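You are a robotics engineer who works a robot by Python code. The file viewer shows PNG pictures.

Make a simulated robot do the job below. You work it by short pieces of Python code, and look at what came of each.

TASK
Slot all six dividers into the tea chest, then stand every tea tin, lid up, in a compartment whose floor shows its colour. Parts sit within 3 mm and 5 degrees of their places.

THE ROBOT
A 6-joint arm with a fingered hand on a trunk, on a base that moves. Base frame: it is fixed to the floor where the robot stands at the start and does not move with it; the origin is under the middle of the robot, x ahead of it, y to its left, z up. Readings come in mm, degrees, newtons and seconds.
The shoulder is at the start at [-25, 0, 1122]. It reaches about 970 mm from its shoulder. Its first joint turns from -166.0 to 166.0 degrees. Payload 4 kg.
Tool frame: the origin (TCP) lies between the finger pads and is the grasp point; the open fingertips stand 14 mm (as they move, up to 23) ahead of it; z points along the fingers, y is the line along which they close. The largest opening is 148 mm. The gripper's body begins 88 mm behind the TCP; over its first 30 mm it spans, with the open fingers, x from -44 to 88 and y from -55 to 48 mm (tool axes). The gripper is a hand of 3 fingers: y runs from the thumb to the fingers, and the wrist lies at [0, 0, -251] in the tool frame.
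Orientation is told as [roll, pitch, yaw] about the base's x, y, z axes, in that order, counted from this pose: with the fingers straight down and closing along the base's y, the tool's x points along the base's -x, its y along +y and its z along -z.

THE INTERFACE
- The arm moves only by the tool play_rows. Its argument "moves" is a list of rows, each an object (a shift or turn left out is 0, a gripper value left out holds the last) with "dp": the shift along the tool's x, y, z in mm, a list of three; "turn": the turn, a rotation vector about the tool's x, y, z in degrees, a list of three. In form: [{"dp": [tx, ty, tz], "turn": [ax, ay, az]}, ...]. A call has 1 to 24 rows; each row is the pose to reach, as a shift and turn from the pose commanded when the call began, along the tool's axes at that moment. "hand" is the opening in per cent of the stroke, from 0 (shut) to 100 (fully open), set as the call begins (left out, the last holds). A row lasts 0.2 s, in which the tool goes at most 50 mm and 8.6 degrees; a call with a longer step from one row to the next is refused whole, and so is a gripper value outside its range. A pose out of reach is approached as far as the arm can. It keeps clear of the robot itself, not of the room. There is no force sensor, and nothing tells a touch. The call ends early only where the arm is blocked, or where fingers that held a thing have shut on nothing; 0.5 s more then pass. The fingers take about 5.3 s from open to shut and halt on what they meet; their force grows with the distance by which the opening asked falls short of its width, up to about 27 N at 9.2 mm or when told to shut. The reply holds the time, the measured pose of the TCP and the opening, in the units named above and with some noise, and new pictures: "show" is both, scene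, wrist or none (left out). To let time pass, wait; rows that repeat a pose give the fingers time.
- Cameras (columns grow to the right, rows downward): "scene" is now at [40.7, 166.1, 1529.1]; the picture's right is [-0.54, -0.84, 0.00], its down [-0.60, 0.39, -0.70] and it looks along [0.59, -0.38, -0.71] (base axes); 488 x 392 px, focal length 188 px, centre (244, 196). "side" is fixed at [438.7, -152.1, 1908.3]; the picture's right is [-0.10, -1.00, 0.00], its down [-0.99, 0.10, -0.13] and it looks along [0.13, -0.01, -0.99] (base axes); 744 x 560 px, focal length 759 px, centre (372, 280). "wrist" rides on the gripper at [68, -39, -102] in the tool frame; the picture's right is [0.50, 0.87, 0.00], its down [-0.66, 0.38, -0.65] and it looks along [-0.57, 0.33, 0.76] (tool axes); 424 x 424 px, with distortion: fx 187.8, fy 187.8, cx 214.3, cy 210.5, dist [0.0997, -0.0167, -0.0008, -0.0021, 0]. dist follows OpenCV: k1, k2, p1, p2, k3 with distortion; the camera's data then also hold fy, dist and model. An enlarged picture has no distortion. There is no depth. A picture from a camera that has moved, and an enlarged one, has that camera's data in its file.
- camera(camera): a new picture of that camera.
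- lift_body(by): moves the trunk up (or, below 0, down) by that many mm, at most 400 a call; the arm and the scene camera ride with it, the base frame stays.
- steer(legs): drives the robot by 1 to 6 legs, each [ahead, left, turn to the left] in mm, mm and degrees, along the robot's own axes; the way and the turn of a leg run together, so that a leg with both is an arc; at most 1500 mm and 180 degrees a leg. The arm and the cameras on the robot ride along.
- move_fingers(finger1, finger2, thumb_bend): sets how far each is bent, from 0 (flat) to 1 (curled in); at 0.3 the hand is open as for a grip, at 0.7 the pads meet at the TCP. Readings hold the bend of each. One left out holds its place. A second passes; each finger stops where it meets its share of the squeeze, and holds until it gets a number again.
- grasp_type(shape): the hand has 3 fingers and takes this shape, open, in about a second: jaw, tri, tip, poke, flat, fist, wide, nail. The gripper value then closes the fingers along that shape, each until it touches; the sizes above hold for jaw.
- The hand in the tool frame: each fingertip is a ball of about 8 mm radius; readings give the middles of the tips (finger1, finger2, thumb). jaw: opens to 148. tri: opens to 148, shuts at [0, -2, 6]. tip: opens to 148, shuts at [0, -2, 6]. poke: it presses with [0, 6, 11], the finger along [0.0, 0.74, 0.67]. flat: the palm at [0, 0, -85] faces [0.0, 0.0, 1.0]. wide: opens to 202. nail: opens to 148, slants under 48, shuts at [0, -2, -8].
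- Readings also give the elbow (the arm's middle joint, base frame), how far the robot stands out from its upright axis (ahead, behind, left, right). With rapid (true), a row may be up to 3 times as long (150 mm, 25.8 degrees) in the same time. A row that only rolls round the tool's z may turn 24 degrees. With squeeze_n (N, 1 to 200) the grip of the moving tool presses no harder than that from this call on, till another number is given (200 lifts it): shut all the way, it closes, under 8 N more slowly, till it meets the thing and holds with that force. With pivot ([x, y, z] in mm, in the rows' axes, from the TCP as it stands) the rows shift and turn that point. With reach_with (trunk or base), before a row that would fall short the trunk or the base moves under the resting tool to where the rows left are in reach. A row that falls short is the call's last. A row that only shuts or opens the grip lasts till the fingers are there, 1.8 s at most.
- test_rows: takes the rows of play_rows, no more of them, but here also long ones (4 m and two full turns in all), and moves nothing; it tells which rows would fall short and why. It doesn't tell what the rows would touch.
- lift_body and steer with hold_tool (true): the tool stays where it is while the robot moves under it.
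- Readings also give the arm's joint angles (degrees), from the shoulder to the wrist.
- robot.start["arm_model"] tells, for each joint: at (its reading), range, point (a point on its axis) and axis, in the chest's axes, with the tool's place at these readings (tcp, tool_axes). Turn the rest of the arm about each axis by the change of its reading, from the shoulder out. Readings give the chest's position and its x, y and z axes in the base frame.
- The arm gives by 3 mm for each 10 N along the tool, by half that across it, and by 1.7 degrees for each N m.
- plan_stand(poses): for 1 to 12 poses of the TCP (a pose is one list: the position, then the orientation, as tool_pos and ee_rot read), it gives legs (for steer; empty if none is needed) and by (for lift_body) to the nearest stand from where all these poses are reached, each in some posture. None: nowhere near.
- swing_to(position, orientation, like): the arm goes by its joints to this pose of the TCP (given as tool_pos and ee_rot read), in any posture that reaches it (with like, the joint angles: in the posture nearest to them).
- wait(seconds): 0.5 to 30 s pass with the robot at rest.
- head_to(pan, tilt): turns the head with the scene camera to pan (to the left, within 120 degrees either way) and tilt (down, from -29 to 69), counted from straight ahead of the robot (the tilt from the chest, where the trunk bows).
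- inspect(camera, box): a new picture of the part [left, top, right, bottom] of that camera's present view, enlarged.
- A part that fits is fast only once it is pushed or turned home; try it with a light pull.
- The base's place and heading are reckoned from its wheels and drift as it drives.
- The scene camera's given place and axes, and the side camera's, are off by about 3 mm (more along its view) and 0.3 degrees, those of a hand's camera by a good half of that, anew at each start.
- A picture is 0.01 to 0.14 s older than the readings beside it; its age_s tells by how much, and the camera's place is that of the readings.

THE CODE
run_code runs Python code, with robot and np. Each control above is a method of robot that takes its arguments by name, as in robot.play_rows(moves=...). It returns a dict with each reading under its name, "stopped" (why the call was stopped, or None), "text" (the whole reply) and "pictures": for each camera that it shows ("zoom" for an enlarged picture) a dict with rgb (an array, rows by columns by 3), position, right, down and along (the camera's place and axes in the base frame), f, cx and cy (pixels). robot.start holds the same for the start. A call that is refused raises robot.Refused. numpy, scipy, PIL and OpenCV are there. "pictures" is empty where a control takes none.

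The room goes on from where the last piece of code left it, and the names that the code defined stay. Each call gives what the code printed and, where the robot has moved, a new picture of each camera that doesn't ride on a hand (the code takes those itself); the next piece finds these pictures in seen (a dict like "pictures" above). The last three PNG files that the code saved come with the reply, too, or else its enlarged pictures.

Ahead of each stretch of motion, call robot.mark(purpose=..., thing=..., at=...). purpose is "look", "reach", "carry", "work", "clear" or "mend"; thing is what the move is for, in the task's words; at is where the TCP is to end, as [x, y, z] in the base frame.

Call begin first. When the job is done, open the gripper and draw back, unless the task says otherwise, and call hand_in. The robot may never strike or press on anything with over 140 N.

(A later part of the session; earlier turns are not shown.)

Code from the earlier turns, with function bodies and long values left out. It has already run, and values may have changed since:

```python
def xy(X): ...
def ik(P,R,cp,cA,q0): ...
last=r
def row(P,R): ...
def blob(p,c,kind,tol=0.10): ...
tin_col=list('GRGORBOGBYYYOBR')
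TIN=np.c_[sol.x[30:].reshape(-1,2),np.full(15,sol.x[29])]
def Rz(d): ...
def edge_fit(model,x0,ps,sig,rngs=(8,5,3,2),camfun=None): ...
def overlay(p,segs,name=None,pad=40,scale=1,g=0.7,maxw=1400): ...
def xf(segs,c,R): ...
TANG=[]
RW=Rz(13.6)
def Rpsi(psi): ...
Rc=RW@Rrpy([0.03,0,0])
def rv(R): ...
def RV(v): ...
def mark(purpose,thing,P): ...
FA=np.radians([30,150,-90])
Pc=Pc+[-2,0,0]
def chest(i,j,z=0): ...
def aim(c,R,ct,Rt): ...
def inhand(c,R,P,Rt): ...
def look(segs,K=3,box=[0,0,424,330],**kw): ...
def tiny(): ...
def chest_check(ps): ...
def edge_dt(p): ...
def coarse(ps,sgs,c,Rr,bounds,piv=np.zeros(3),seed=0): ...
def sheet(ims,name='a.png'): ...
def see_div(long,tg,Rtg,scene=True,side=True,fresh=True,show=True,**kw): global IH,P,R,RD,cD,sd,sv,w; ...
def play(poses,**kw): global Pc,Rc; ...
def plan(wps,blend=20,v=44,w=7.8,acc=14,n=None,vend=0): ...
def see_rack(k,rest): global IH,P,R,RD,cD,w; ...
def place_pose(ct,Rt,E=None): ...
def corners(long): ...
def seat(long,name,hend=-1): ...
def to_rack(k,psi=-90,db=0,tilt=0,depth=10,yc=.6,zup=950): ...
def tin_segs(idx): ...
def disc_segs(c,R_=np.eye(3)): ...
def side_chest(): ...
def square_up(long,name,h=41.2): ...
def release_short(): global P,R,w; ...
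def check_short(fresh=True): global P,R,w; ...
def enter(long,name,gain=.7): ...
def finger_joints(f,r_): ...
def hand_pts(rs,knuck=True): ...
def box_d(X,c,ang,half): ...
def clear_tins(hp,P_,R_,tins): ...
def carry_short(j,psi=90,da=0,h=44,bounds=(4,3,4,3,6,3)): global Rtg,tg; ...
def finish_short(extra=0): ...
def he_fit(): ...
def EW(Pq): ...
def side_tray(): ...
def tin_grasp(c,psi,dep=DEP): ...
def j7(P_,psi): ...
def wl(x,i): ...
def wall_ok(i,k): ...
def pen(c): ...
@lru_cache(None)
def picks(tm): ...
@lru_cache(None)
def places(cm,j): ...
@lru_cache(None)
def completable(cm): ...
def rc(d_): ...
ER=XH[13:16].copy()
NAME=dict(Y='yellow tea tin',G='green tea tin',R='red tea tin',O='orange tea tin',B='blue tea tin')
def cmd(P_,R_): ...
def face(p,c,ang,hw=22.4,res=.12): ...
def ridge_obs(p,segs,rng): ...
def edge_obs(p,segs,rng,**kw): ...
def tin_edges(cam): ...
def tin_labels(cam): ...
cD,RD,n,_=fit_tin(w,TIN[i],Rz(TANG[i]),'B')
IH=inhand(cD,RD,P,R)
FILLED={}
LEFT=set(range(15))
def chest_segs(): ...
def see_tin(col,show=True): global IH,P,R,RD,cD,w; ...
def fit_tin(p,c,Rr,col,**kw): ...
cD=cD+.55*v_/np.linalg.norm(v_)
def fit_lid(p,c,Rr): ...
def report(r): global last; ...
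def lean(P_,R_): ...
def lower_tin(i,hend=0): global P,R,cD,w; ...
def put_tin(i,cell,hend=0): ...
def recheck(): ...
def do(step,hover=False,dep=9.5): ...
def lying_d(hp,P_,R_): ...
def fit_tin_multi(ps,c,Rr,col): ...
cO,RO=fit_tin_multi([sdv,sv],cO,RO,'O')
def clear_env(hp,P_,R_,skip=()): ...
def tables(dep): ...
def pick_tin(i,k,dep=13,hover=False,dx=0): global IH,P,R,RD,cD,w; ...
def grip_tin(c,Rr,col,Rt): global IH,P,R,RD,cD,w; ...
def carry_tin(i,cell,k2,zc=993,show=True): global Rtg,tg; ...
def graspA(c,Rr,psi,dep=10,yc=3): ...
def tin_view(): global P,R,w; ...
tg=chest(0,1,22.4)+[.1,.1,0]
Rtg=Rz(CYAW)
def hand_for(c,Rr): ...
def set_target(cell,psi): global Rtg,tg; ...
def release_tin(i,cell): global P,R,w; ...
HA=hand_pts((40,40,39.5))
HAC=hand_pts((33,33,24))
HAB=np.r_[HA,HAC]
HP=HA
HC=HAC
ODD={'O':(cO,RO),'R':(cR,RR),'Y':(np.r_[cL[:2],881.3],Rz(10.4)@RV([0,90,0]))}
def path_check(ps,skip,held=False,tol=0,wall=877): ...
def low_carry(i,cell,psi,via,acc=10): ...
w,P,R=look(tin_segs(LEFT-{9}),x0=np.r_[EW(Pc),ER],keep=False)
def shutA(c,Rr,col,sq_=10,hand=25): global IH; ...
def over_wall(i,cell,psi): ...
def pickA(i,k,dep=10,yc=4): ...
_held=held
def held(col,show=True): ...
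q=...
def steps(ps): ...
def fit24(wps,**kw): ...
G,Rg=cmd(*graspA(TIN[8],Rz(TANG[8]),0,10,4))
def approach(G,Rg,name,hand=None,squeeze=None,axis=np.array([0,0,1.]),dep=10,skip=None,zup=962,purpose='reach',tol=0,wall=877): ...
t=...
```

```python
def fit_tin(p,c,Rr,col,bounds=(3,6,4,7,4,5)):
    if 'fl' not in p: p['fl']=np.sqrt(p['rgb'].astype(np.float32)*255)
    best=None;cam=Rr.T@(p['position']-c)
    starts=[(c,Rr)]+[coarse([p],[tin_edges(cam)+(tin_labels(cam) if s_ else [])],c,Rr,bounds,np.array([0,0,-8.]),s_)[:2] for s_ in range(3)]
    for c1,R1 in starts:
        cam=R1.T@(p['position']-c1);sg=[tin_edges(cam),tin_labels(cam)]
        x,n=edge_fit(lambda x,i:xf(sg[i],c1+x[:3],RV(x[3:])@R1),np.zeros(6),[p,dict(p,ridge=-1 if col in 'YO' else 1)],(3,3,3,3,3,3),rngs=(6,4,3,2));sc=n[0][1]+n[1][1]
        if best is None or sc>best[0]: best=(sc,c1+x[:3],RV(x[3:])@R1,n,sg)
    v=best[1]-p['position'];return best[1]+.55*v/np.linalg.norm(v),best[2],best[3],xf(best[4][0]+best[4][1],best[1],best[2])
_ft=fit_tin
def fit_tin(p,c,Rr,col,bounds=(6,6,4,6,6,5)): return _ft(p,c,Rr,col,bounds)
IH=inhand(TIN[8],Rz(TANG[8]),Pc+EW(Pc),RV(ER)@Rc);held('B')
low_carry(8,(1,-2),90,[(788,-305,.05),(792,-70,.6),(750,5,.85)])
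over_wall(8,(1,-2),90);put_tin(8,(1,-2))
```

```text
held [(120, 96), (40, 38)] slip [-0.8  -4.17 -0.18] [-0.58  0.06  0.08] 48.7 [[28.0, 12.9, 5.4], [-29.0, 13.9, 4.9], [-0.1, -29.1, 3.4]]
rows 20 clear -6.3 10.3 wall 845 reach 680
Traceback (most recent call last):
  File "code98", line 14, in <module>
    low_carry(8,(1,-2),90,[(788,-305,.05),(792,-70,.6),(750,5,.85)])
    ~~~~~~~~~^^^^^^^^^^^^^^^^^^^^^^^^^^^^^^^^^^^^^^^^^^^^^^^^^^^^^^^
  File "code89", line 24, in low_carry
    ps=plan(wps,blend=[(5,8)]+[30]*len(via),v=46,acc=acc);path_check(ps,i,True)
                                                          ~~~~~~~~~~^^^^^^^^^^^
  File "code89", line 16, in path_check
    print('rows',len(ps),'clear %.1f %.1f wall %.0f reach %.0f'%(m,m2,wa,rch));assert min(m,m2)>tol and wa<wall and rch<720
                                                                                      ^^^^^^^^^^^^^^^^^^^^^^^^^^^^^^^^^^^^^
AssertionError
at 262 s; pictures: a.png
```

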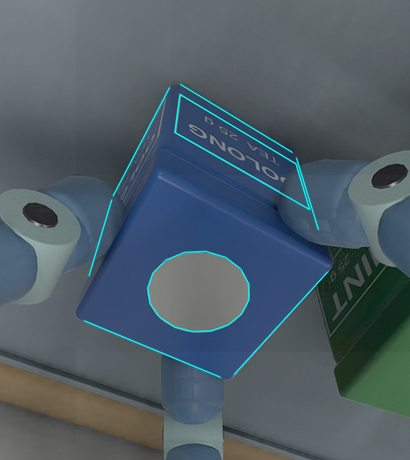

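```python
def low_carry(i,cell,psi,via,acc=10,lift=22,aend=738):
    Pt,Rt=set_target(cell,psi);mark('carry',NAME[tin_col[i]],Pt);z_=Pc[2]+lift;dv=rv(Rt@Rc.T)
    wps=[(Pc+[0,0,lift],Rc)]+[(np.array([a_,b_,z_]),RV(dv*f_)@Rc) for a_,b_,f_ in via]+[(np.array([aend,Pt[1],z_]),Rt)]
    ps=plan(wps,blend=[(10,12)]+[30]*len(via),v=46,acc=acc);path_check(ps,i,True)
    play(ps);LEFT.discard(i);assert held(tin_col[i])
low_carry(8,(1,-2),90,[(790,-305,.05),(797,-70,.6),(750,5,.85)])
over_wall(8,(1,-2),90);put_tin(8,(1,-2))
```

```text
rows 21 clear 4.5 13.7 wall 850 reach 684
t 266.7 cmd [738.   55.1 938.9] fk-cmd [ 2.   1.4 -0.8] tips y [14.3, 14.7, -28.0] chest z 1126.1 
held [(120, 109), (41, 35)] slip [ 0.28  0.67 -0.54] [ 0.91  0.24 -0.34] 49.2 [[27.9, 14.3, 5.2], [-28.7, 14.7, 5.2], [-0.7, -28.0, 3.4]]
rows 10 clear 6.3 6.3 wall 803 reach 629
t 269.0 cmd [659.1  55.4 964.3] fk-cmd [2.2 1.3 0.3] tips y [14.3, 14.7, -28.0] chest z 1126.1 
pnp [(476, 387)] true-cmd [-0.62 -1.03 -0.72] [ 0.27 -0.04 -0.06]
tin [(121, 105), (41, 35)] in hand [-0.26  0.39 -5.22] top [-0.62 -0.23 46.11] bottom [-1.01  0.09  6.11] rot [0.3  0.36 0.02]
t 271.4 cmd [659.7  55.7 917.9] fk-cmd [ 2.3  0.9 -0.8] tips y [15.3, 15.3, -28.0] chest z 1126.1 
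pnp [(460, 352)] true-cmd [ 0.19 -1.13 -0.72] [-0.06  0.05 -0.06]
lowered [(71, 69)] [ 0.49 -0.33  0.07] slip [ 0.27  0.33 -0.37]
t 272.7 cmd [659.7  55.7 917.9] fk-cmd [ 2.4  0.6 -0.8] tips y [20.0, 19.6, -38.6] chest z 1126.1 
pnp [(554, 430)] true-cmd [ 0.14 -1.11 -0.73] [-0.08  0.06 -0.06]
released [(83, 79)] [-0.11 -0.4  -0.34] [0.04 0.05 0.07] 63.8
at 273 s; pictures: scene, side, a.png
```

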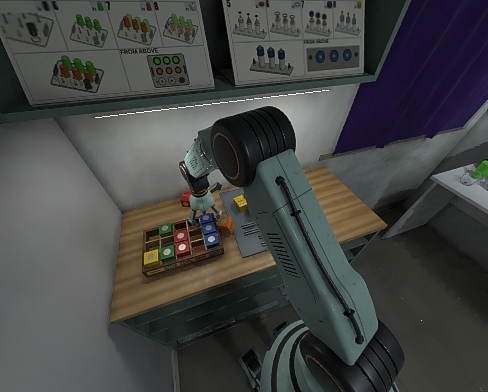

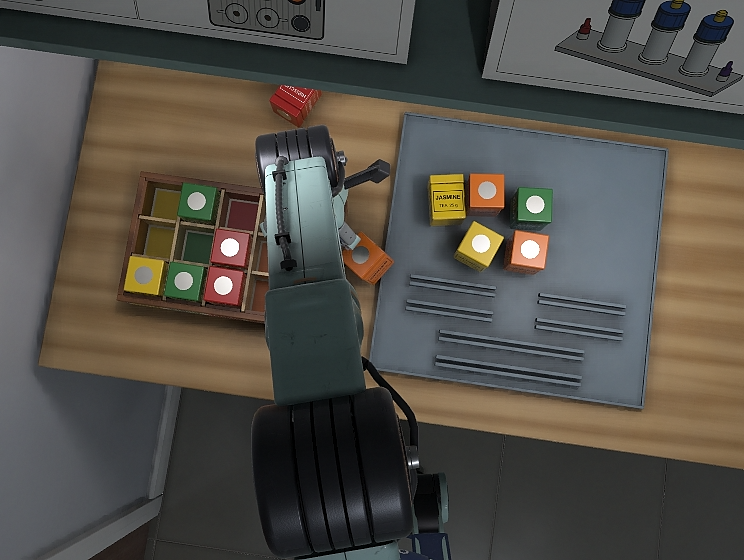

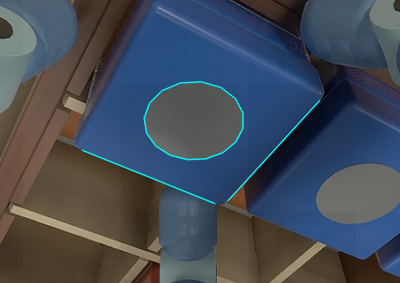

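```python
tv=np.cross([0,0,1],RO[:,2]);tv=tv/np.linalg.norm(tv)*np.degrees(np.arccos(RO[2,2]))
for fr in (0,.3,.6,1):
  for dep in (7,9):
    o=[]
    for yc in (1,4):
        Rg=RV(-fr*tv)@RO@Rpsi(-90);Gt=cO+RO@[0,0,-dep]-Rg@[0,yc,6]
        tips=(np.array([finger_joints(f,r_)[1] for f,r_ in enumerate((34,34,28))])@Rg.T+Gt-cO)@RO
        o.append((clear_env(HAB,Gt,Rg)[:2],clear_env(np.r_[hand_pts((38.5,38.5,38.5)),HAC],Gt,Rg)[:2]))
    print(fr,dep,o,tips[:,2].round(1))
Gt,Rg=graspA(cO,RO,-90,8,2)
for f in range(3): print(f,clear_env(HA[f*len(HA)//3:(f+1)*len(HA)//3],Gt,Rg))
tiny()
```

```text
0 7 [((1.5, 1.2), (2.1, 1.4)), ((-0.1, 0.2), (0.4, 0.6))] [-7. -7. -7.]
0 9 [((1.2, 1.0), (1.7, 1.3)), ((-0.5, -0.2), (0.1, 0.2))] [-9. -9. -9.]
0.3 7 [((2.2, 3.1), (2.7, 3.3)), ((0.7, 1.2), (1.2, 1.5))] [-5.6 -9.7 -5.4]
0.3 9 [((1.6, 2.8), (2.2, 3.6)), ((-0.0, 0.3), (0.5, 0.9))] [ -7.6 -11.7  -7.4]
0.6 7 [((3.3, 4.1), (3.7, 3.8)), ((2.0, 1.7), (2.4, 2.5))] [ -4.2 -12.4  -3.8]
0.6 9 [((2.4, 4.3), (2.9, 4.1)), ((1.0, 2.1), (1.4, 2.8))] [ -6.2 -14.4  -5.8]
1 7 [((5.3, 5.7), (5.6, 6.1)), ((4.4, 5.1), (4.6, 5.0))] [ -2.4 -15.9  -1.8]
1 9 [((4.1, 6.1), (4.5, 6.1)), ((3.0, 4.5), (3.4, 5.0))] [ -4.4 -17.9  -3.8]
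0 (6.6, 5.8, 897.2)
1 (63.4, 71.9, 913.0)
2 (0.8, 0.7, 895.4)
at 273 s; pictures: z.png
```

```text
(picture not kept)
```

```python
Rt=RV(-.25*tv)@RO@Rpsi(-90);Gt=cO+RO@[0,0,-10]-Rt@[0,1,6];G,Rg=cmd(Gt,Rt);axis=RV(-.5*tv)@RO[:,2]
mark('mend',NAME['O'],G)
A1=np.r_[Pc[:2],950];A2=G+axis*42;dv=rv(Rg@Rpsi(-125).T);d0=rv(Rc@Rpsi(90).T)
ps=[(Pc+[0,0,h_],Rc) for h_ in (7,20,30)];N=15
for k_ in range(1,N+1):
    s_=.5-.5*np.cos(np.pi*k_/N);ps.append((A1+(A2-A1)*s_+[0,0,12*np.sin(np.pi*k_/N)],RV(dv*s_+d0*(1-s_))@Rpsi(90-215*s_)))
ps+=[(G+axis*h_,Rg) for h_ in (36,27,18,10,4,0)]
print(steps(ps));path_check(ps,None)
play(ps,rapid=True)
shutA(cO,RO,'O')
```

```text
(np.float64(13.0), np.float64(22.50775819945404))
rows 24 clear 2.7 1.6 wall 728 reach 558
t 277.9 cmd [619.8 -10.7 914.4] fk-cmd [ 1.1  0.1 -1. ] tips y [20.0, 19.6, -39.3] chest z 1126.1 
t 279.0 cmd [619.8 -10.7 914.4] fk-cmd [ 0.8  0.3 -1.1] tips y [15.5, 14.4, -30.0] chest z 1126.1 
held [(95, 86), (22, 22)] slip [-0.23 -1.89 -2.48] [1.44 1.06 0.26] 51.4 [[26.9, 15.5, 4.6], [-29.2, 14.4, 4.9], [0.2, -30.0, 3.3]]
at 279 s; pictures: scene, side, a.png
```

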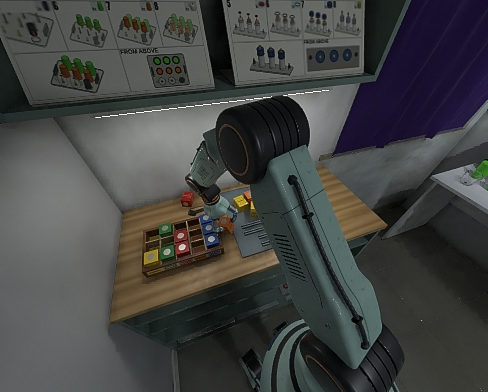

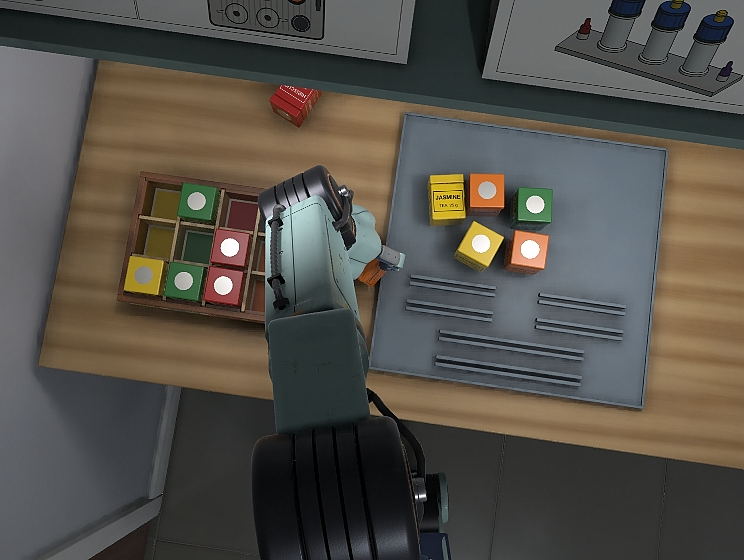

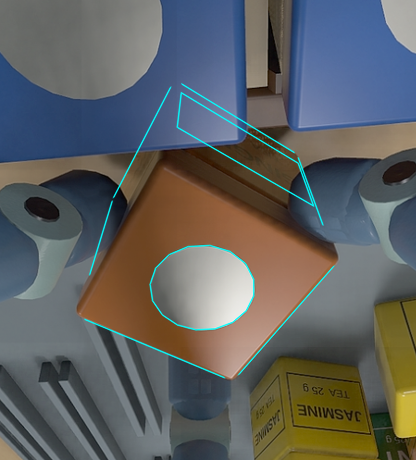

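```python
import inspect
print(Pc, Rc, IH, LEFT, FILLED, ODD.keys())
from PIL import Image
r=robot.camera(camera='side'); Image.fromarray(r['pictures']['side']['rgb']).resize((1488,1120),Image.LANCZOS).save('/tmp/s1.png')
r=robot.camera(camera='wrist'); Image.fromarray(r['pictures']['wrist']['rgb']).resize((848,848),Image.LANCZOS).save('/tmp/s2.png')
print(r['text'])
```

```text
[619.77 -10.69 914.45] [[ 0.58  0.82 -0.  ]
 [ 0.8  -0.56 -0.21]
 [-0.17  0.12 -0.98]] (array([ 0.35, -1.3 , -6.45]), array([[-0.  ,  1.  ,  0.04],
       [ 1.  ,  0.  , -0.02],
       [-0.02,  0.04, -1.  ]])) {6, 7, 11, 12} {(-1, -2): array([553.1 ,  53.92, 922.4 ]), (-1, 0): array([554.57, 160.58, 922.4 ]), (0, -2): array([606.5 ,  53.09, 922.4 ]), (-1, 1): array([553.09, 212.47, 922.4 ]), (0, 0): array([604.98, 160.36, 922.4 ]), (1, 1): array([660.33, 214.35, 922.4 ]), (-1, 2): array([553.16, 266.17, 922.4 ]), (1, -2): array([658.62,  54.49, 922.4 ])} dict_keys(['O', 'R', 'Y'])
save (p, name, scale=1)
least_squares (fun, x0, jac='2-point', bounds=(-inf, inf), method='trf', ftol=1e-08, xtol=1e-08, gtol=1e-08, x_scale=None, loss='linear', f_scale=1.0, diff_step=None, tr_solver=None, tr_options=None, jac_sparsity=None, max_nfev=None, verbose=0, args=(), kwargs=None, callback=None, workers=None)
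ray (p, u, v)
proj (p, X)
onz (p, u, v, z)
tri (*obs)
ab (X)
xy (X)
zoom (cam, box)
mosaic (cam, box, K=6)
rect (p, a0, a1, b0, b1, z, res=0.25)
gam (im, g=0.7)
fk (q, cp, cA)
Rrpy (r)
ik (P, R, cp, cA, q0)
row (P, R)
toW (p)
wmosaic (box=[0, 0, 424, 330], K=3)
rectW (p, a0, a1, b0, b1, z, res=0.25)
camR (p)
adj (p, x)
blob (p, c, kind, tol=0.1)
bundle (x)
map_coordinates (input, coordinates, output=None, order=3, mode='constant', cval=0.0, prefilter=True)
gaussian_filter1d (input, sigma, axis=-1, order=0, output=None, mode='reflect', cval=0.0, truncate=4.0, *, radius=None)
Rz (d)
edge_obs (p, segs, rng, **kw)
edge_res (p, segs, o)
edge_fit (model, x0, ps, sig, rngs=(8, 5, 3, 2), camfun=None)
overlay (p, segs, name=None, pad=40, scale=1, g=0.7, maxw=1400)
loop (P)
xf (segs, c, R)
div_top (L, long, t=4, sw=7.2)
reW (a, b, z0, z1)
m (x, i)
rim (x, i=0)
liner (A, B, sw)
ml (x, i)
sq (w, z=0)
Rpsi (psi)
state (r)
rv (R)
RV (v)
report (r)
plan (wps, blend=20, v=44, w=7.8, acc=14, n=None, vend=0)
go (wps, hand=None, squeeze_n=None, **kw)
mark (purpose, thing, P)
intool (p, C=None)
ball_segs (p, c, rad, dirv, span=80)
tipmodel (x, i)
tray_segs (idx)
toolpose (p)
dark (p, u, v, h)
pinres (x)
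bend (r)
fingers (r1, r2, rt)
profile (long, sw=4.8, dep=20.0, ch=1.3, H=40.0)
div_segs (long, cam, zmin=-99, **kw)
handmask (p, tips, extra=2.5)
wcam (p, P, R)
pnp (p, segs, rngs=(14, 10, 6, 4, 3), x0=array([0., 0., 0., 0., 0., 0.]), keep=True)
fit_div (ps, long, c, R, zmin=-99, rngs=(20, 14, 8, 5, 3, 3), sig=(4, 4, 4, 4, 6, 3))
chest (i, j, z=0)
scene_view (P, hw=41)
side_view (P, hw=62)
floor_segs (w=42.95, rows=(-1, 0, 1), cols=range(-2, 3))
liner_segs ()
refit_cam (p, segs, rngs=(5, 3, 2, 2), sig=(0.3, 0.3, 0.3, 0.1, 0.1, 0.1))
aim (c, R, ct, Rt)
inhand (c, R, P, Rt)
look (segs, K=3, box=[0, 0, 424, 330], **kw)
ona (p, u, v, a)
tiny ()
chest_check (ps)
div_rep (c, R, tg, Rt, long)
see_div (long, tg, Rtg, scene=True, side=True, fresh=True, show=True, **kw)
fit_div_global (ps, long, c, Rr, tilts=(0,), yaws=(0,), dys=(0,))
fit_div_len (ps, long, c, Rr, ds=(-5, -2.5, 0, 2.5, 5))
differential_evolution (func, bounds, args=(), strategy='best1bin', maxiter=1000, popsize=15, tol=0.01, mutation=(0.5, 1), recombination=0.7, rng=None, callback=None, disp=False, polish=True, init='latinhypercube', atol=0, updating='immediate', workers=1, constraints=(), x0=None, *, integrality=None, vectorized=False, seed=None)
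edge_dt (p)
coarse (ps, sgs, c, Rr, bounds, piv=array([0., 0., 0.]), seed=0)
find_div (ps, long, c, Rr, bounds=(8, 6, 8, 5, 12, 5), zmin=-99)
sheet (ims, name='a.png')
see_rack (k, rest)
place_pose (ct, Rt, E=None)
corners (long)
enter (long, name, gain=0.7)
seat (long, name, hend=-1)
to_rack (k, psi=-90, db=0, tilt=0, depth=10, yc=0.6, zup=950)
tin_segs (idx)
disc_segs (c, R_=array([[1., 0., 0.],
       [0., 1., 0.],
       [0., 0., 1.]]))
side_chest ()
carry_short (j, psi=90, da=0, h=44, bounds=(4, 3, 4, 3, 6, 3))
square_up (long, name, h=41.2)
release_short ()
check_short (fresh=True)
finish_short (extra=0)
finger_joints (f, r_)
hand_pts (rs, knuck=True)
box_d (X, c, ang, half)
clear_tins (hp, P_, R_, tins)
he_fit ()
EW (Pq)
side_tray ()
tin_grasp (c, psi, dep=7)
j7 (P_, psi)
wl (x, i)
wall_ok (i, k)
pen (c)
lru_cache (maxsize=128, typed=False)
rc (d_)
cmd (P_, R_)
face (p, c, ang, hw=22.4, res=0.12)
_edge_obs (p, segs, rng, step=6, thr=3.0)
ridge_obs (p, segs, rng)
tin_edges (cam)
tin_labels (cam)
fit_tin (p, c, Rr, col, bounds=(6, 6, 4, 6, 6, 5))
chest_segs ()
see_tin (col, show=True)
carry_tin (i, cell, k2, zc=993, show=True)
_fit_tin (p, c, Rr, col, bounds=(3, 3, 4, 4, 4, 5))
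lower_tin (i, hend=0)
release_tin (i, cell)
fit_lid (p, c, Rr)
path_check (ps, skip, held=False, tol=0, wall=877)
fit24 (wps, **kw)
lean (P_, R_)
pick_tin (i, k, dep=13, hover=False, dx=0)
put_tin (i, cell, hend=0)
do (step, hover=False, dep=9.5)
recheck ()
lying_d (hp, P_, R_)
held (col, show=True)
fit_tin_multi (ps, c, Rr, col)
clear_env (hp, P_, R_, skip=())
tables (dep)
grip_tin (c, Rr, col, Rt)
graspA (c, Rr, psi, dep=10, yc=3)
approach (G, Rg, name, hand=None, squeeze=None, axis=array([0., 0., 1.]), dep=10, skip=None, zup=962, purpose='reach', tol=0, wall=877)
tin_view ()
shutA (c, Rr, col, sq_=10, hand=25)
hand_for (c, Rr)
set_target (cell, psi)
pickA (i, k, dep=10, yc=4)
low_carry (i, cell, psi, via, acc=10, lift=22, aend=738)
over_wall (i, cell, psi)
_held (col, show=True)
steps (ps)
_ft (p, c, Rr, col, bounds=(3, 6, 4, 7, 4, 5))
taken
at 279 s; pictures: s1.png, s2.png
```

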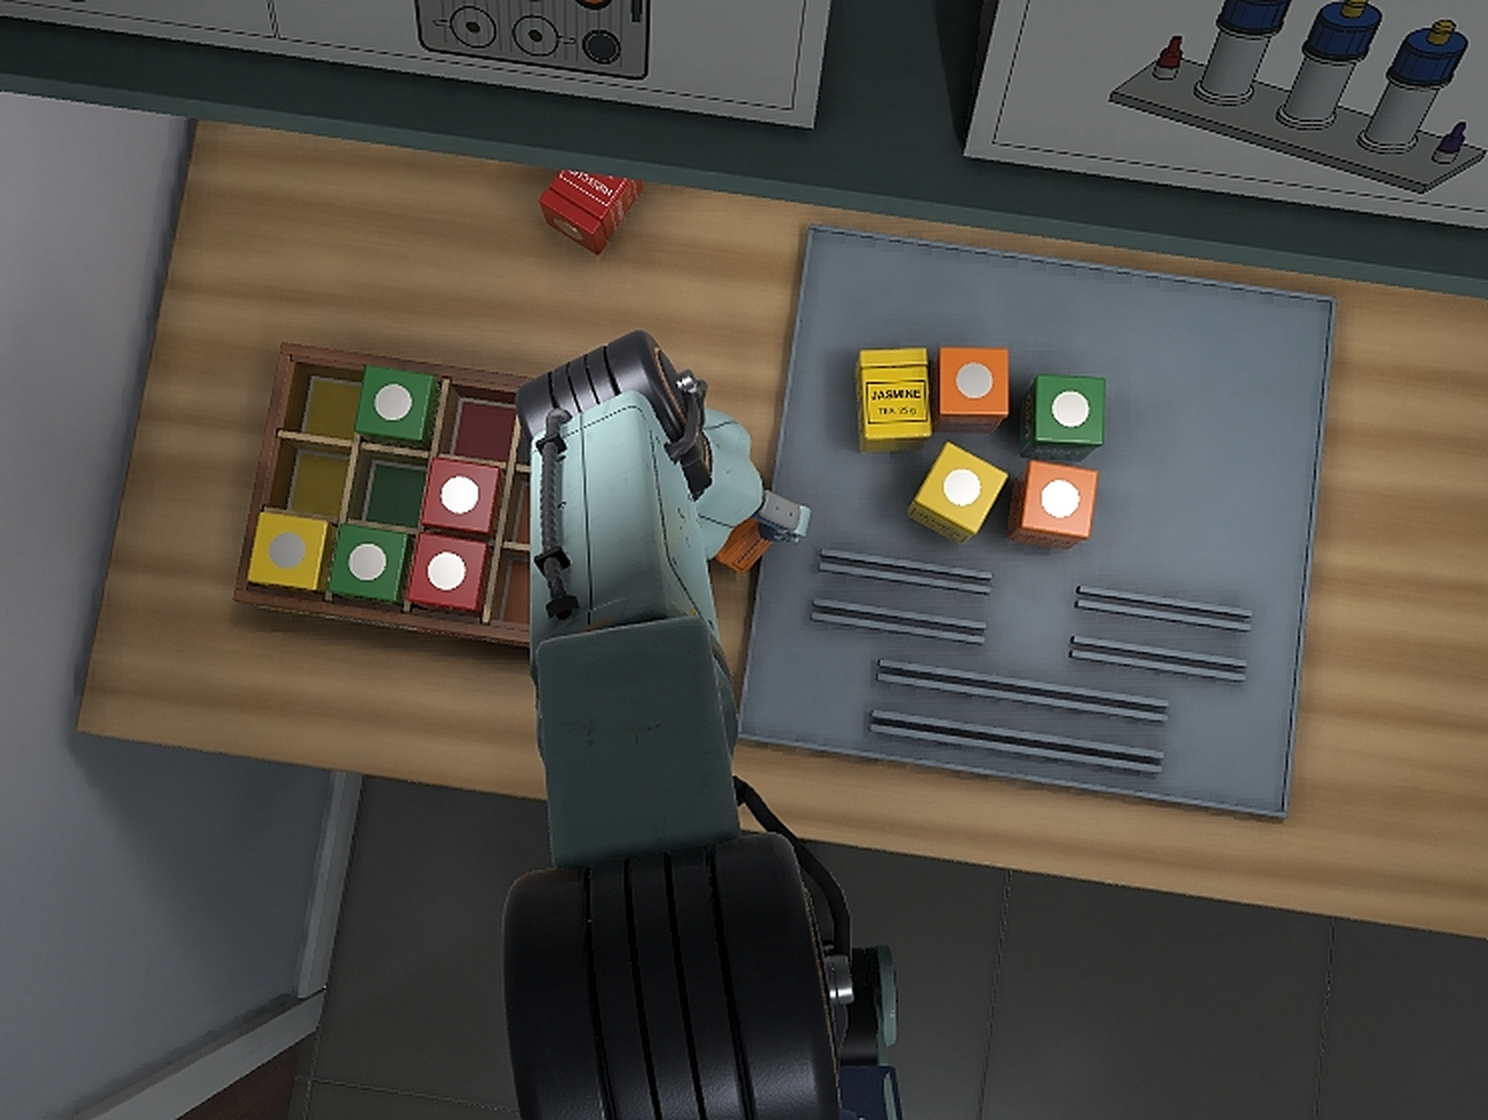

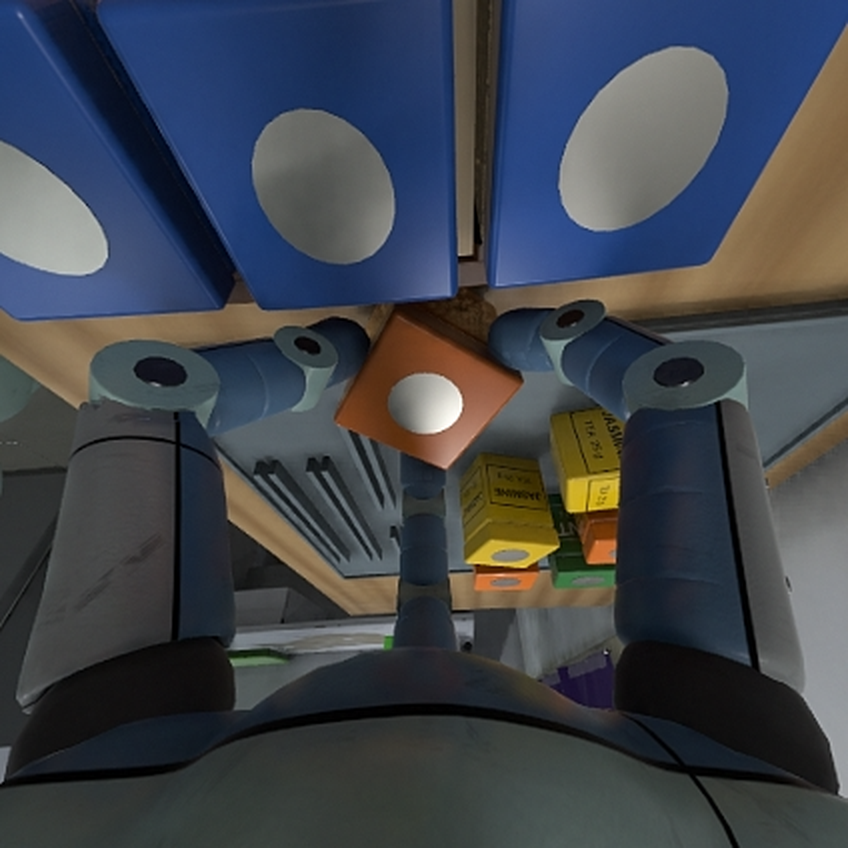

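```python
ODD.pop('O')
Pt,Rt=set_target((1,-1),-180)
print(Pt,rv(Rt@Rc.T))
R1=cmd(Pc,Rpsi(-125))[1]
ps=plan([(Pc+[0,-3,14],RV(.35*rv(R1@Rc.T))@Rc),(Pc+[0,-7,40],R1)],blend=[5],v=[8,14],acc=5)
hp=np.array([np.r_[IH[0]+IH[1]@[x_,y_,z_],0] for x_ in (-23,23) for y_ in (-23,23) for z_ in np.linspace(-62,0,20)])
for P_,R_ in [(Pc,Rc)]+ps: print(P_.round(1),clear_env(hp,P_+EW(P_),RV(ER)@R_),clear_env(HC,P_+EW(P_),RV(ER)@R_))
```

```text
[658.6  107.73 916.52] [ 13.2   -7.45 -54.14]
[619.8 -10.7 914.4] (-0.0, 8.3, 852.2) (9.8, 7.1, 897.2)
[619.8 -11.  915.8] (0.8, 8.5, 853.7) (10.7, 7.4, 898.6)
[619.8 -11.8 919.7] (2.2, 9.3, 858.0) (13.4, 9.4, 902.8)
[619.8 -13.2 926.3] (4.2, 11.4, 865.3) (18.4, 13.7, 909.8)
[619.8 -14.6 934.7] (5.9, 14.2, 874.7) (25.7, 20.9, 918.8)
[619.8 -15.7 941.8] (6.8, 15.8, 882.8) (32.4, 27.3, 926.4)
[619.8 -16.6 947.3] (7.0, 16.6, 889.1) (37.8, 30.4, 932.3)
[619.8 -17.2 951.3] (6.8, 17.0, 893.7) (41.7, 32.9, 936.5)
[619.8 -17.6 953.6] (6.6, 17.1, 896.4) (44.1, 34.6, 939.1)
[619.8 -17.7 954.4] (6.5, 17.2, 897.4) (44.9, 35.2, 939.9)
at 279 s; pictures: none, as the robot has not moved
```

```python
mark('carry',NAME['O'],Pt)
play(ps)
ok=held('O');print(ok)
assert ok
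Pt,Rt=set_target((1,-1),-180)
zc=990
dv=rv(Rt@Rc.T)
ps=fit24([(np.r_[Pc[:2],zc],Rc),(np.r_[Pt[:2],zc],Rt),(Pt+[0,0,45.5],Rt)],blend=[(8,25),(25,10)],v=[18,28,14],acc=8)
path_check(ps,3,True);play(ps)
n=see_tin('O')
```

```text
t 281.1 cmd [619.8 -17.7 954.4] fk-cmd [ 1.8  1.6 -0.8] tips y [15.5, 14.4, -29.9] chest z 1126.1 
held [(126, 114), (42, 37)] slip [ 0.11 -0.03  0.06] [-0.66 -0.03  0.19] 50.4 [[26.9, 15.5, 4.6], [-29.6, 14.4, 4.7], [-0.1, -29.9, 4.7]]
True
rows 19 clear 7.1 5.8 wall 750 reach 568
t 285.4 cmd [658.5 107.8 962.1] fk-cmd [ 2.   1.3 -0.4] tips y [15.5, 14.4, -28.4] chest z 1126.1 
pnp [(547, 433)] true-cmd [-0.17 -1.21 -1.25] [ 0.24  0.08 -0.2 ]
tin [(120, 119), (41, 36)] in hand [ 0.49 -0.67 -6.42] top [-0.31 -0.76 44.56] bottom [-0.36 -0.34  4.57] rot [ 0.39  0.05 -0.16]
at 285 s; pictures: scene, side, a.png
```

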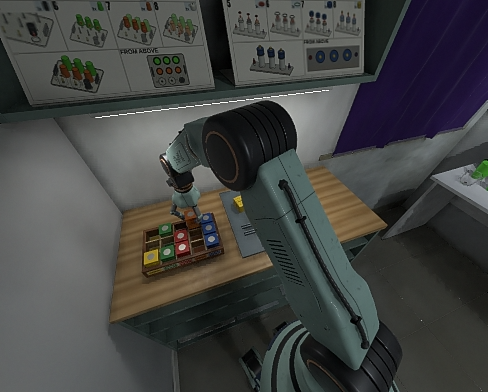

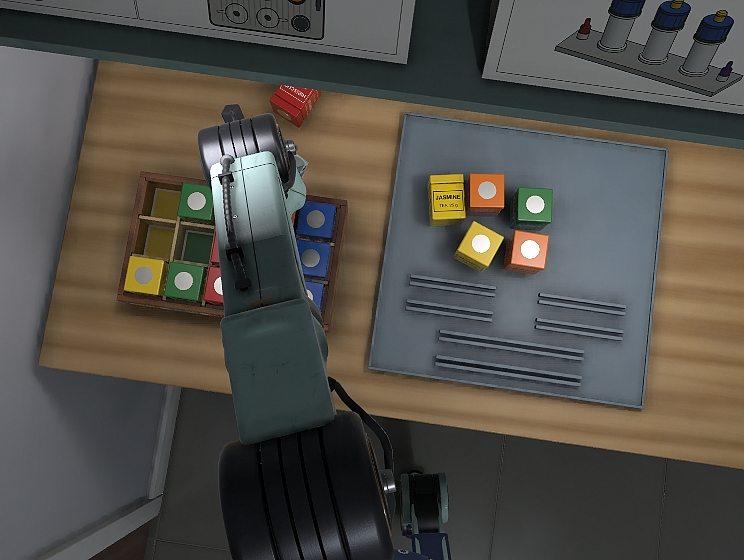

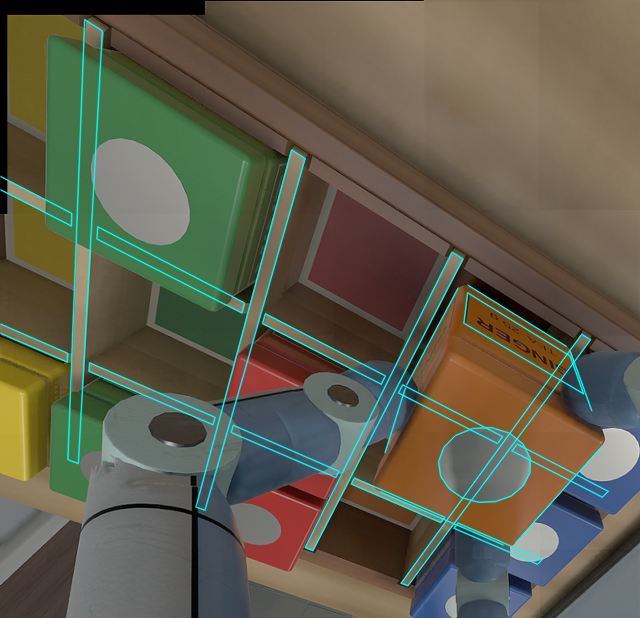

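```python
Pt,Rt=aim(cD,RD,tg,Rtg)
c1=clear_env(HC,Pt+EW(Pt),RV(ER)@Rt);c2=clear_env(HP,Pt+EW(Pt),RV(ER)@Rt);print(c1,c2)
assert c1[1]>1 and c2[1]>0
assert lower_tin(3,0)
release_tin(3,(1,-1))
```

```text
(1.2, -1.7, 901.5) (0.9, -3.0, 901.2)
Traceback (most recent call last):
  File "code107", line 3, in <module>
    assert c1[1]>1 and c2[1]>0
           ^^^^^^^^^^^^^^^^^^^
AssertionError
at 285 s; pictures: none, as the robot has not moved
```

```python
for hp,nm in ((HC,'HC'),(HP,'HP')):
    X=hp[:,:3]@(RV(ER)@Rt).T+Pt+EW(Pt)
    for k,c in FILLED.items():
        d=box_d(X,c-[0,0,31],0,np.array([23,23,31]))-hp[:,3]
        if d.min()<5: print(nm,k,d.min().round(1),hp[d.argmin()],X[d.argmin()])
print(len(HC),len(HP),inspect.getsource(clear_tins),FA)
print(HC[:3],HP[:3])
```

```text
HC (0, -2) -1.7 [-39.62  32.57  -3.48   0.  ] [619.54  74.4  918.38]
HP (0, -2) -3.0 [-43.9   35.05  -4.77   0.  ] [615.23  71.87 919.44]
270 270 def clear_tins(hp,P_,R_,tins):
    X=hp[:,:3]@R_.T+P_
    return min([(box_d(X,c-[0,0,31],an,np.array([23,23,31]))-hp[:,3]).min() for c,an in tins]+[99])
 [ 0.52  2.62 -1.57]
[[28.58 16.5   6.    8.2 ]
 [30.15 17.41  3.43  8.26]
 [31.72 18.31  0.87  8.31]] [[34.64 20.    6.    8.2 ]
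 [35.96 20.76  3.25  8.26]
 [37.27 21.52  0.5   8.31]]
at 285 s; pictures: none, as the robot has not moved
```

```python
def min_hend(margin=1.0):
    Pt,Rt=aim(cD,RD,tg,Rtg)
    for h in np.arange(0,30,.5):
        Q=Pt+[0,0,h]
        if min(clear_env(HC,Q+EW(Q),RV(ER)@Rt)[1],clear_env(HP,Q+EW(Q),RV(ER)@Rt)[1])>=margin: return h
h=min_hend();print(h)
def lower_tin(i,hend=0):
    global w,P,R,cD
    Pt,Rt=aim(cD,RD,tg,Rtg);h0=(cD-tg)[2]
    mark('carry',NAME[tin_col[i]],Pt+[0,0,hend])
    hs=[h0-1,41.8,39.3,35.5,29,21,13,6,1.5,-.3] if hend==0 else [h0-1,41.8,39.3,35.5]+[hend+(35.5-hend)*k for k in ((.72,.42,.17,0) if hend>12 else (.82,.59,.37,.17,.05,0))]
    play([(Pt+[0,0,h_],Rt) for h_ in hs])
    w,P,R=look(chest_segs(),rngs=(9,6,4,3,2),x0=np.r_[EW(Pc),ER])
    cD,R_,n,sg=fit_lid(w,P+R@IH[0],R@IH[1]);print('lowered',n,cD-tg,'slip',R.T@(cD-P)-IH[0]);sheet([overlay(w,sg,maxw=400,pad=90)])
    return abs((cD-tg)[2]-hend)<2.5 and n[0][1]>.6*n[0][0]
assert h<7
assert lower_tin(3,h)
release_tin(3,(1,-1))
```

```text
9.0
Traceback (most recent call last):
  File "code109", line 16, in <module>
    assert h<7
           ^^^
AssertionError
at 285 s; pictures: none, as the robot has not moved
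```

```python
HR=hand_pts((37,37,37))
def min_hend(margin=.7):
    Pt,Rt=aim(cD,RD,tg,Rtg)
    for h in np.arange(0,30,.5):
        Q=Pt+[0,0,h]
        if min(clear_env(HC,Q+EW(Q),RV(ER)@Rt)[1],clear_env(HR,Q+EW(Q),RV(ER)@Rt)[1])>=margin: return h
def release_tin(i,cell,hand=39):
    global w,P,R
    mark('clear',NAME[tin_col[i]],Pc+[0,0,40])
    play([(Pc,Rc)],hand=hand)
    w,P,R=look(chest_segs(),rngs=(9,6,4,3,2),x0=np.r_[EW(Pc),ER],keep=False)
    c_,R_,n,sg=fit_lid(w,np.r_[cD[:2],tg[2]],Rtg);print('released',n,c_-tg,rv(R_@Rtg.T),last['opening'],last['fingertips']);sheet([overlay(w,sg,maxw=400,pad=90)])
    b_=blob(w,np.r_[c_[:2],922.4],'disc');FILLED[cell]=b_ if b_ is not None else np.r_[c_[:2],922.4]
    assert abs((c_-tg)[2])<2.5 and n[0][1]>.6*n[0][0]
h=min_hend();print(h)
assert h<9
assert lower_tin(3,h)
release_tin(3,(1,-1))
```

```text
5.5
t 287.8 cmd [658.8 108.5 923. ] fk-cmd [ 2.5  1.  -0.1] tips y [16.0, 16.4, -28.4] chest z 1126.1 
pnp [(482, 394)] true-cmd [ 0.13 -1.59 -0.8 ] [ 0.04  0.22 -0.33]
lowered [(80, 80)] [ 0.4  -0.67  6.05] slip [ 0.1   0.32 -0.12]
t 288.9 cmd [658.8 108.5 923. ] fk-cmd [ 2.4  0.9 -0.1] tips y [18.1, 18.5, -34.8] chest z 1126.1 
pnp [(489, 388)] true-cmd [ 0.09 -1.54 -0.4 ] [ 0.07  0.19 -0.33]
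released [(86, 86)] [ 0.67 -1.67 -0.07] [-0.04 -0.16 -0.72] 57.9 [[31.2, 18.1, 5.4], [-31.7, 18.5, 4.4], [-0.1, -34.8, 5.5]]
at 289 s; pictures: scene, side, a.png
```

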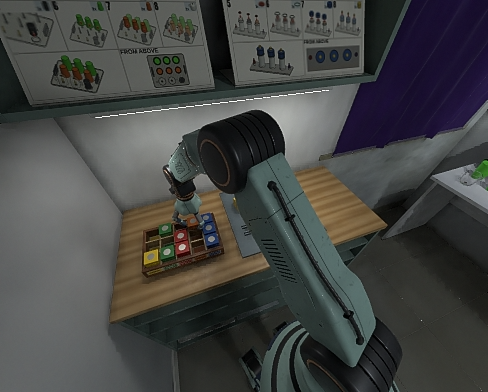

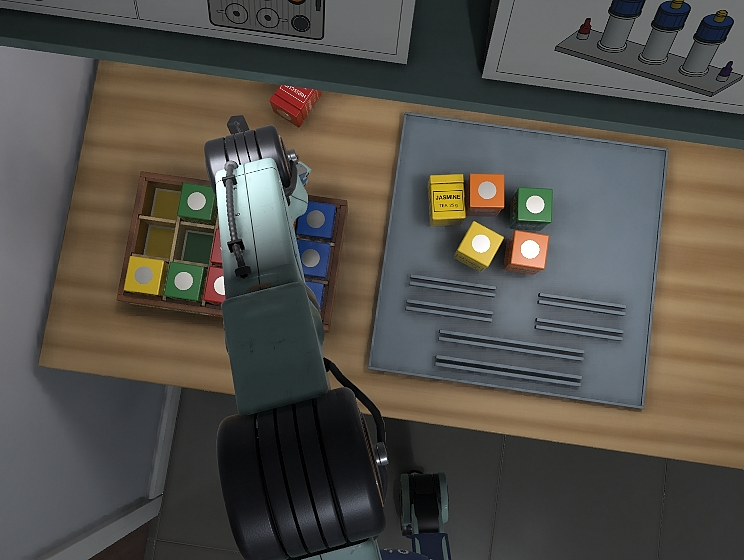

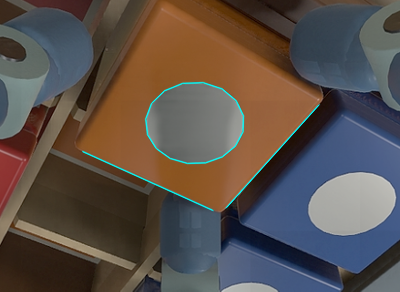

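```python
def pickA(i,k,dep=10,yc=4):
    Gt,Rt=graspA(TIN[i],Rz(TANG[i]),k,dep,yc);G,Rg=cmd(Gt,Rt)
    approach(G,Rg,NAME[tin_col[i]],skip=i,dep=dep,hand=43)
    shutA(TIN[i],Rz(TANG[i]),tin_col[i]);assert 38<last['opening']<52
recheck()
for i in LEFT: print(i,TIN[i],TANG[i])
pickA(11,-180,dep=9.5)
```

```text
{6: [-0.0, 0.0], 7: [0.0, 0.0], 11: [0.0, -0.0], 12: [-0.0, 0.0]}
6 [ 730.1  -165.3   920.28] 7.160767775306294
7 [ 719.95 -230.91  920.28] 5.1515094245979745
11 [ 657.4  -165.91  920.28] -21.0174515070528
12 [ 658.86 -230.95  920.28] -0.8646348821802153
rows 15 clear 2.7 5.5 wall 765 reach 564
t 292.3 cmd [ 659.1 -161.4  917.2] fk-cmd [ 2.4  0.5 -0. ] tips y [19.1, 20.2, -40.4] chest z 1126.1 
t 293.4 cmd [ 659.1 -161.4  917.2] fk-cmd [ 1.6  1.6 -0.6] tips y [14.3, 13.7, -28.2] chest z 1126.1 
held [(121, 121), (41, 35)] slip [ 0.17 -3.48 -0.88] [0.02 0.33 1.04] 49.4 [[28.9, 14.3, 4.4], [-29.1, 13.7, 4.8], [0.1, -28.2, 4.2]]
at 293 s; pictures: scene, side, a.png
```

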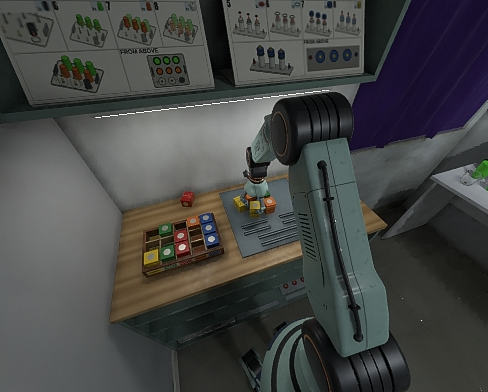

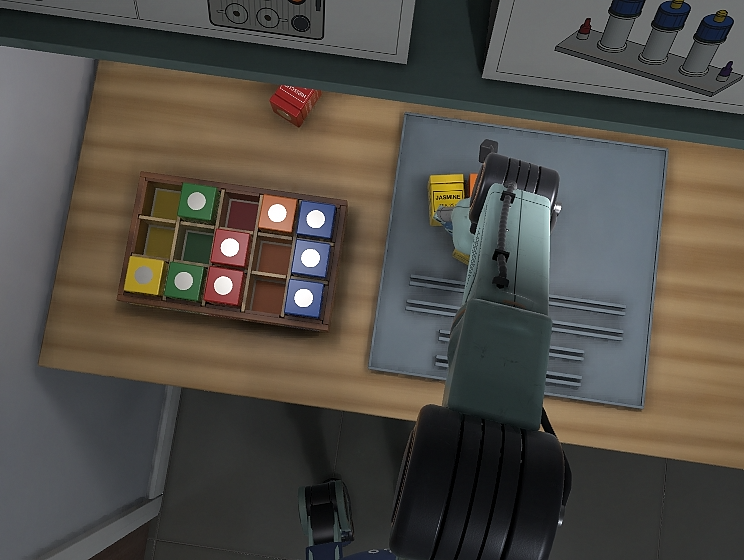

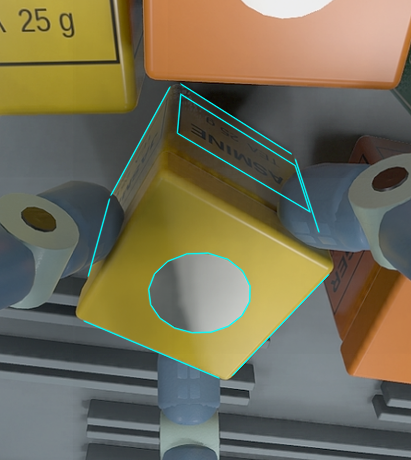

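```python
def put_tin(i,cell,hmax=19):
    n=see_tin(tin_col[i])
    assert n[0][1]>.6*n[0][0] and n[1][1]>15 and np.linalg.norm((cD-tg)[:2])<3 and np.linalg.norm(rv(RD@Rtg.T))<4,'check fit'
    h=min_hend();print('hend',h);assert h<=hmax
    assert lower_tin(i,h),'not down'
    release_tin(i,cell,hand=43 if h>12 or h==0 else 39)
carry_tin(11,(1,2),-180,zc=991)
put_tin(11,(1,2),hmax=6)
```

```text
rows 24 clear 2.9 5.8 wall 765 reach 658
t 298.6 cmd [658.7 268.4 964.1] fk-cmd [ 0.8  1.4 -0.9] tips y [14.6, 14.0, -28.2] chest z 1126.1 
pnp [(373, 321)] true-cmd [-0.71 -0.96 -0.67] [ 0.12 -0.11 -0.17]
tin [(118, 117), (41, 35)] in hand [ 0.26  1.27 -4.55] top [-1.05 -0.36 45.23] bottom [-1.06 -0.15  5.23] rot [ 0.19  0.01 -0.17]
hend 0.0
t 301.1 cmd [659.7 268.8 918.5] fk-cmd [ 1.2  0.7 -0.2] tips y [14.7, 15.1, -28.2] chest z 1126.1 
pnp [(410, 323)] true-cmd [-0.41 -1.97 -0.26] [ 0.05  0.17 -0.4 ]
lowered [(75, 75)] [ 0.46 -1.36  0.22] slip [ 0.13  0.35 -0.11]
t 302.2 cmd [659.7 268.8 918.5] fk-cmd [ 1.2  0.7 -0.2] tips y [19.8, 20.0, -38.8] chest z 1126.1 
pnp [(495, 377)] true-cmd [-0.45 -1.91 -0.41] [ 0.03  0.17 -0.4 ]
released [(83, 83)] [ 0.07 -1.6  -0.06] [ 0.01 -0.05  0.55] 64.3 [[35.1, 19.8, 6.5], [-34.4, 20.0, 4.8], [0.3, -38.8, 6.1]]
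at 302 s; pictures: scene, side, a.png
```

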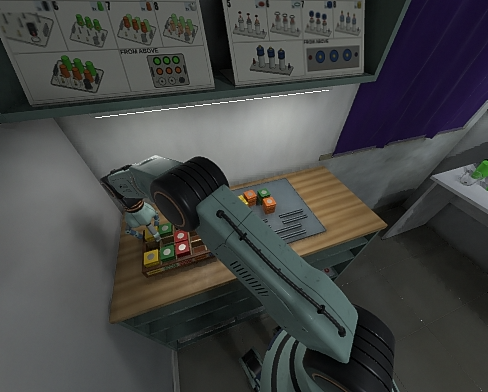

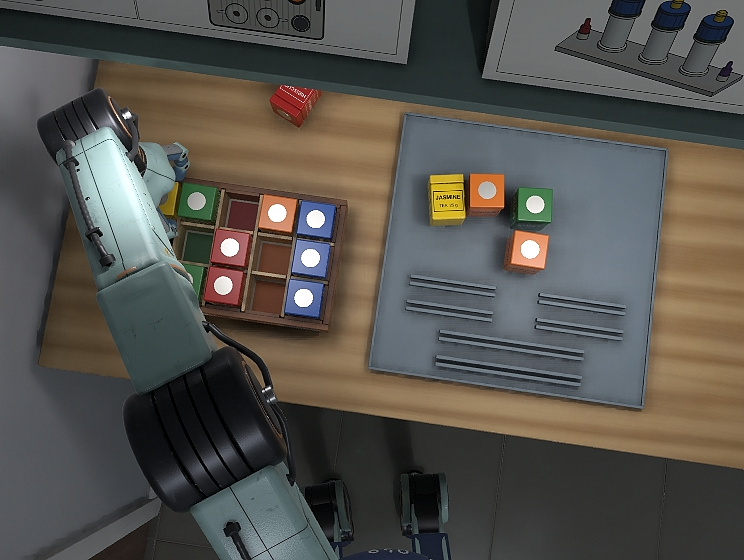

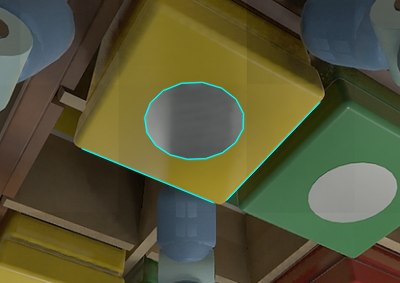

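```python
pickA(12,-90,dep=8.5)
```

```text
rows 20 clear 15.7 35.9 wall 756 reach 654
t 306.6 cmd [ 655.2 -230.2  918.2] fk-cmd [ 1.   1.8 -0.1] tips y [19.8, 20.0, -38.8] chest z 1126.1 
t 307.5 cmd [ 655.2 -230.2  918.2] fk-cmd [ 1.5  1.7 -0.2] tips y [13.3, 14.2, -28.0] chest z 1126.1 
held [(124, 115), (40, 40)] slip [-0.65 -3.32  0.21] [-0.16  0.01  0.25] 48.6 [[27.4, 13.3, 4.3], [-29.1, 14.2, 4.6], [0.4, -28.0, 2.9]]
at 308 s; pictures: scene, side, a.png
```

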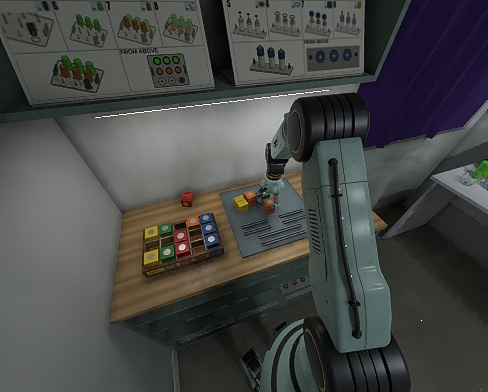

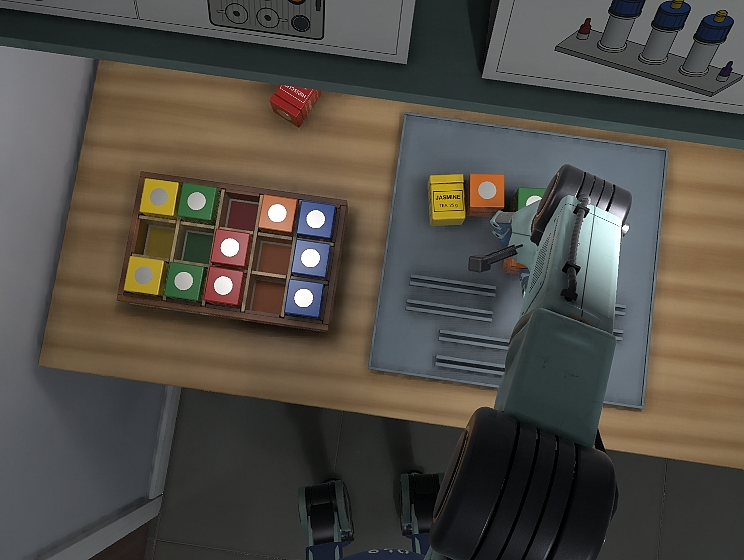

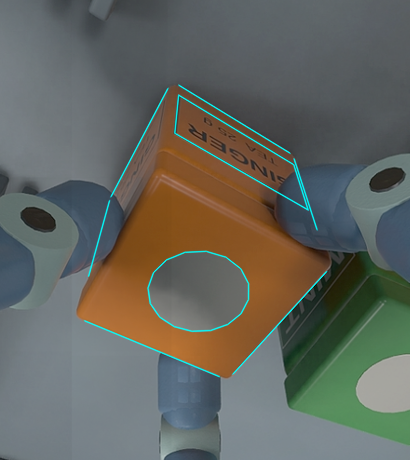

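```python
carry_tin(12,(0,-1),-90,zc=992)
n=see_tin('O');print(min_hend())
```

```text
rows 24 clear 6.5 5.8 wall 707 reach 549
t 312.6 cmd [605.  109.6 966.1] fk-cmd [ 1.8  1.4 -1.2] tips y [13.8, 14.4, -28.0] chest z 1126.1 
pnp [(635, 397)] true-cmd [-0.29 -0.99 -2.12] [ 0.3  -0.41 -0.31]
tin [(101, 92), (31, 26)] in hand [-0.68  1.37 -2.32] top [ 0.12  0.04 43.59] bottom [0.28 0.37 3.6 ] rot [ 0.3  -0.15 -0.32]
15.5
at 313 s; pictures: scene, side, a.png
```

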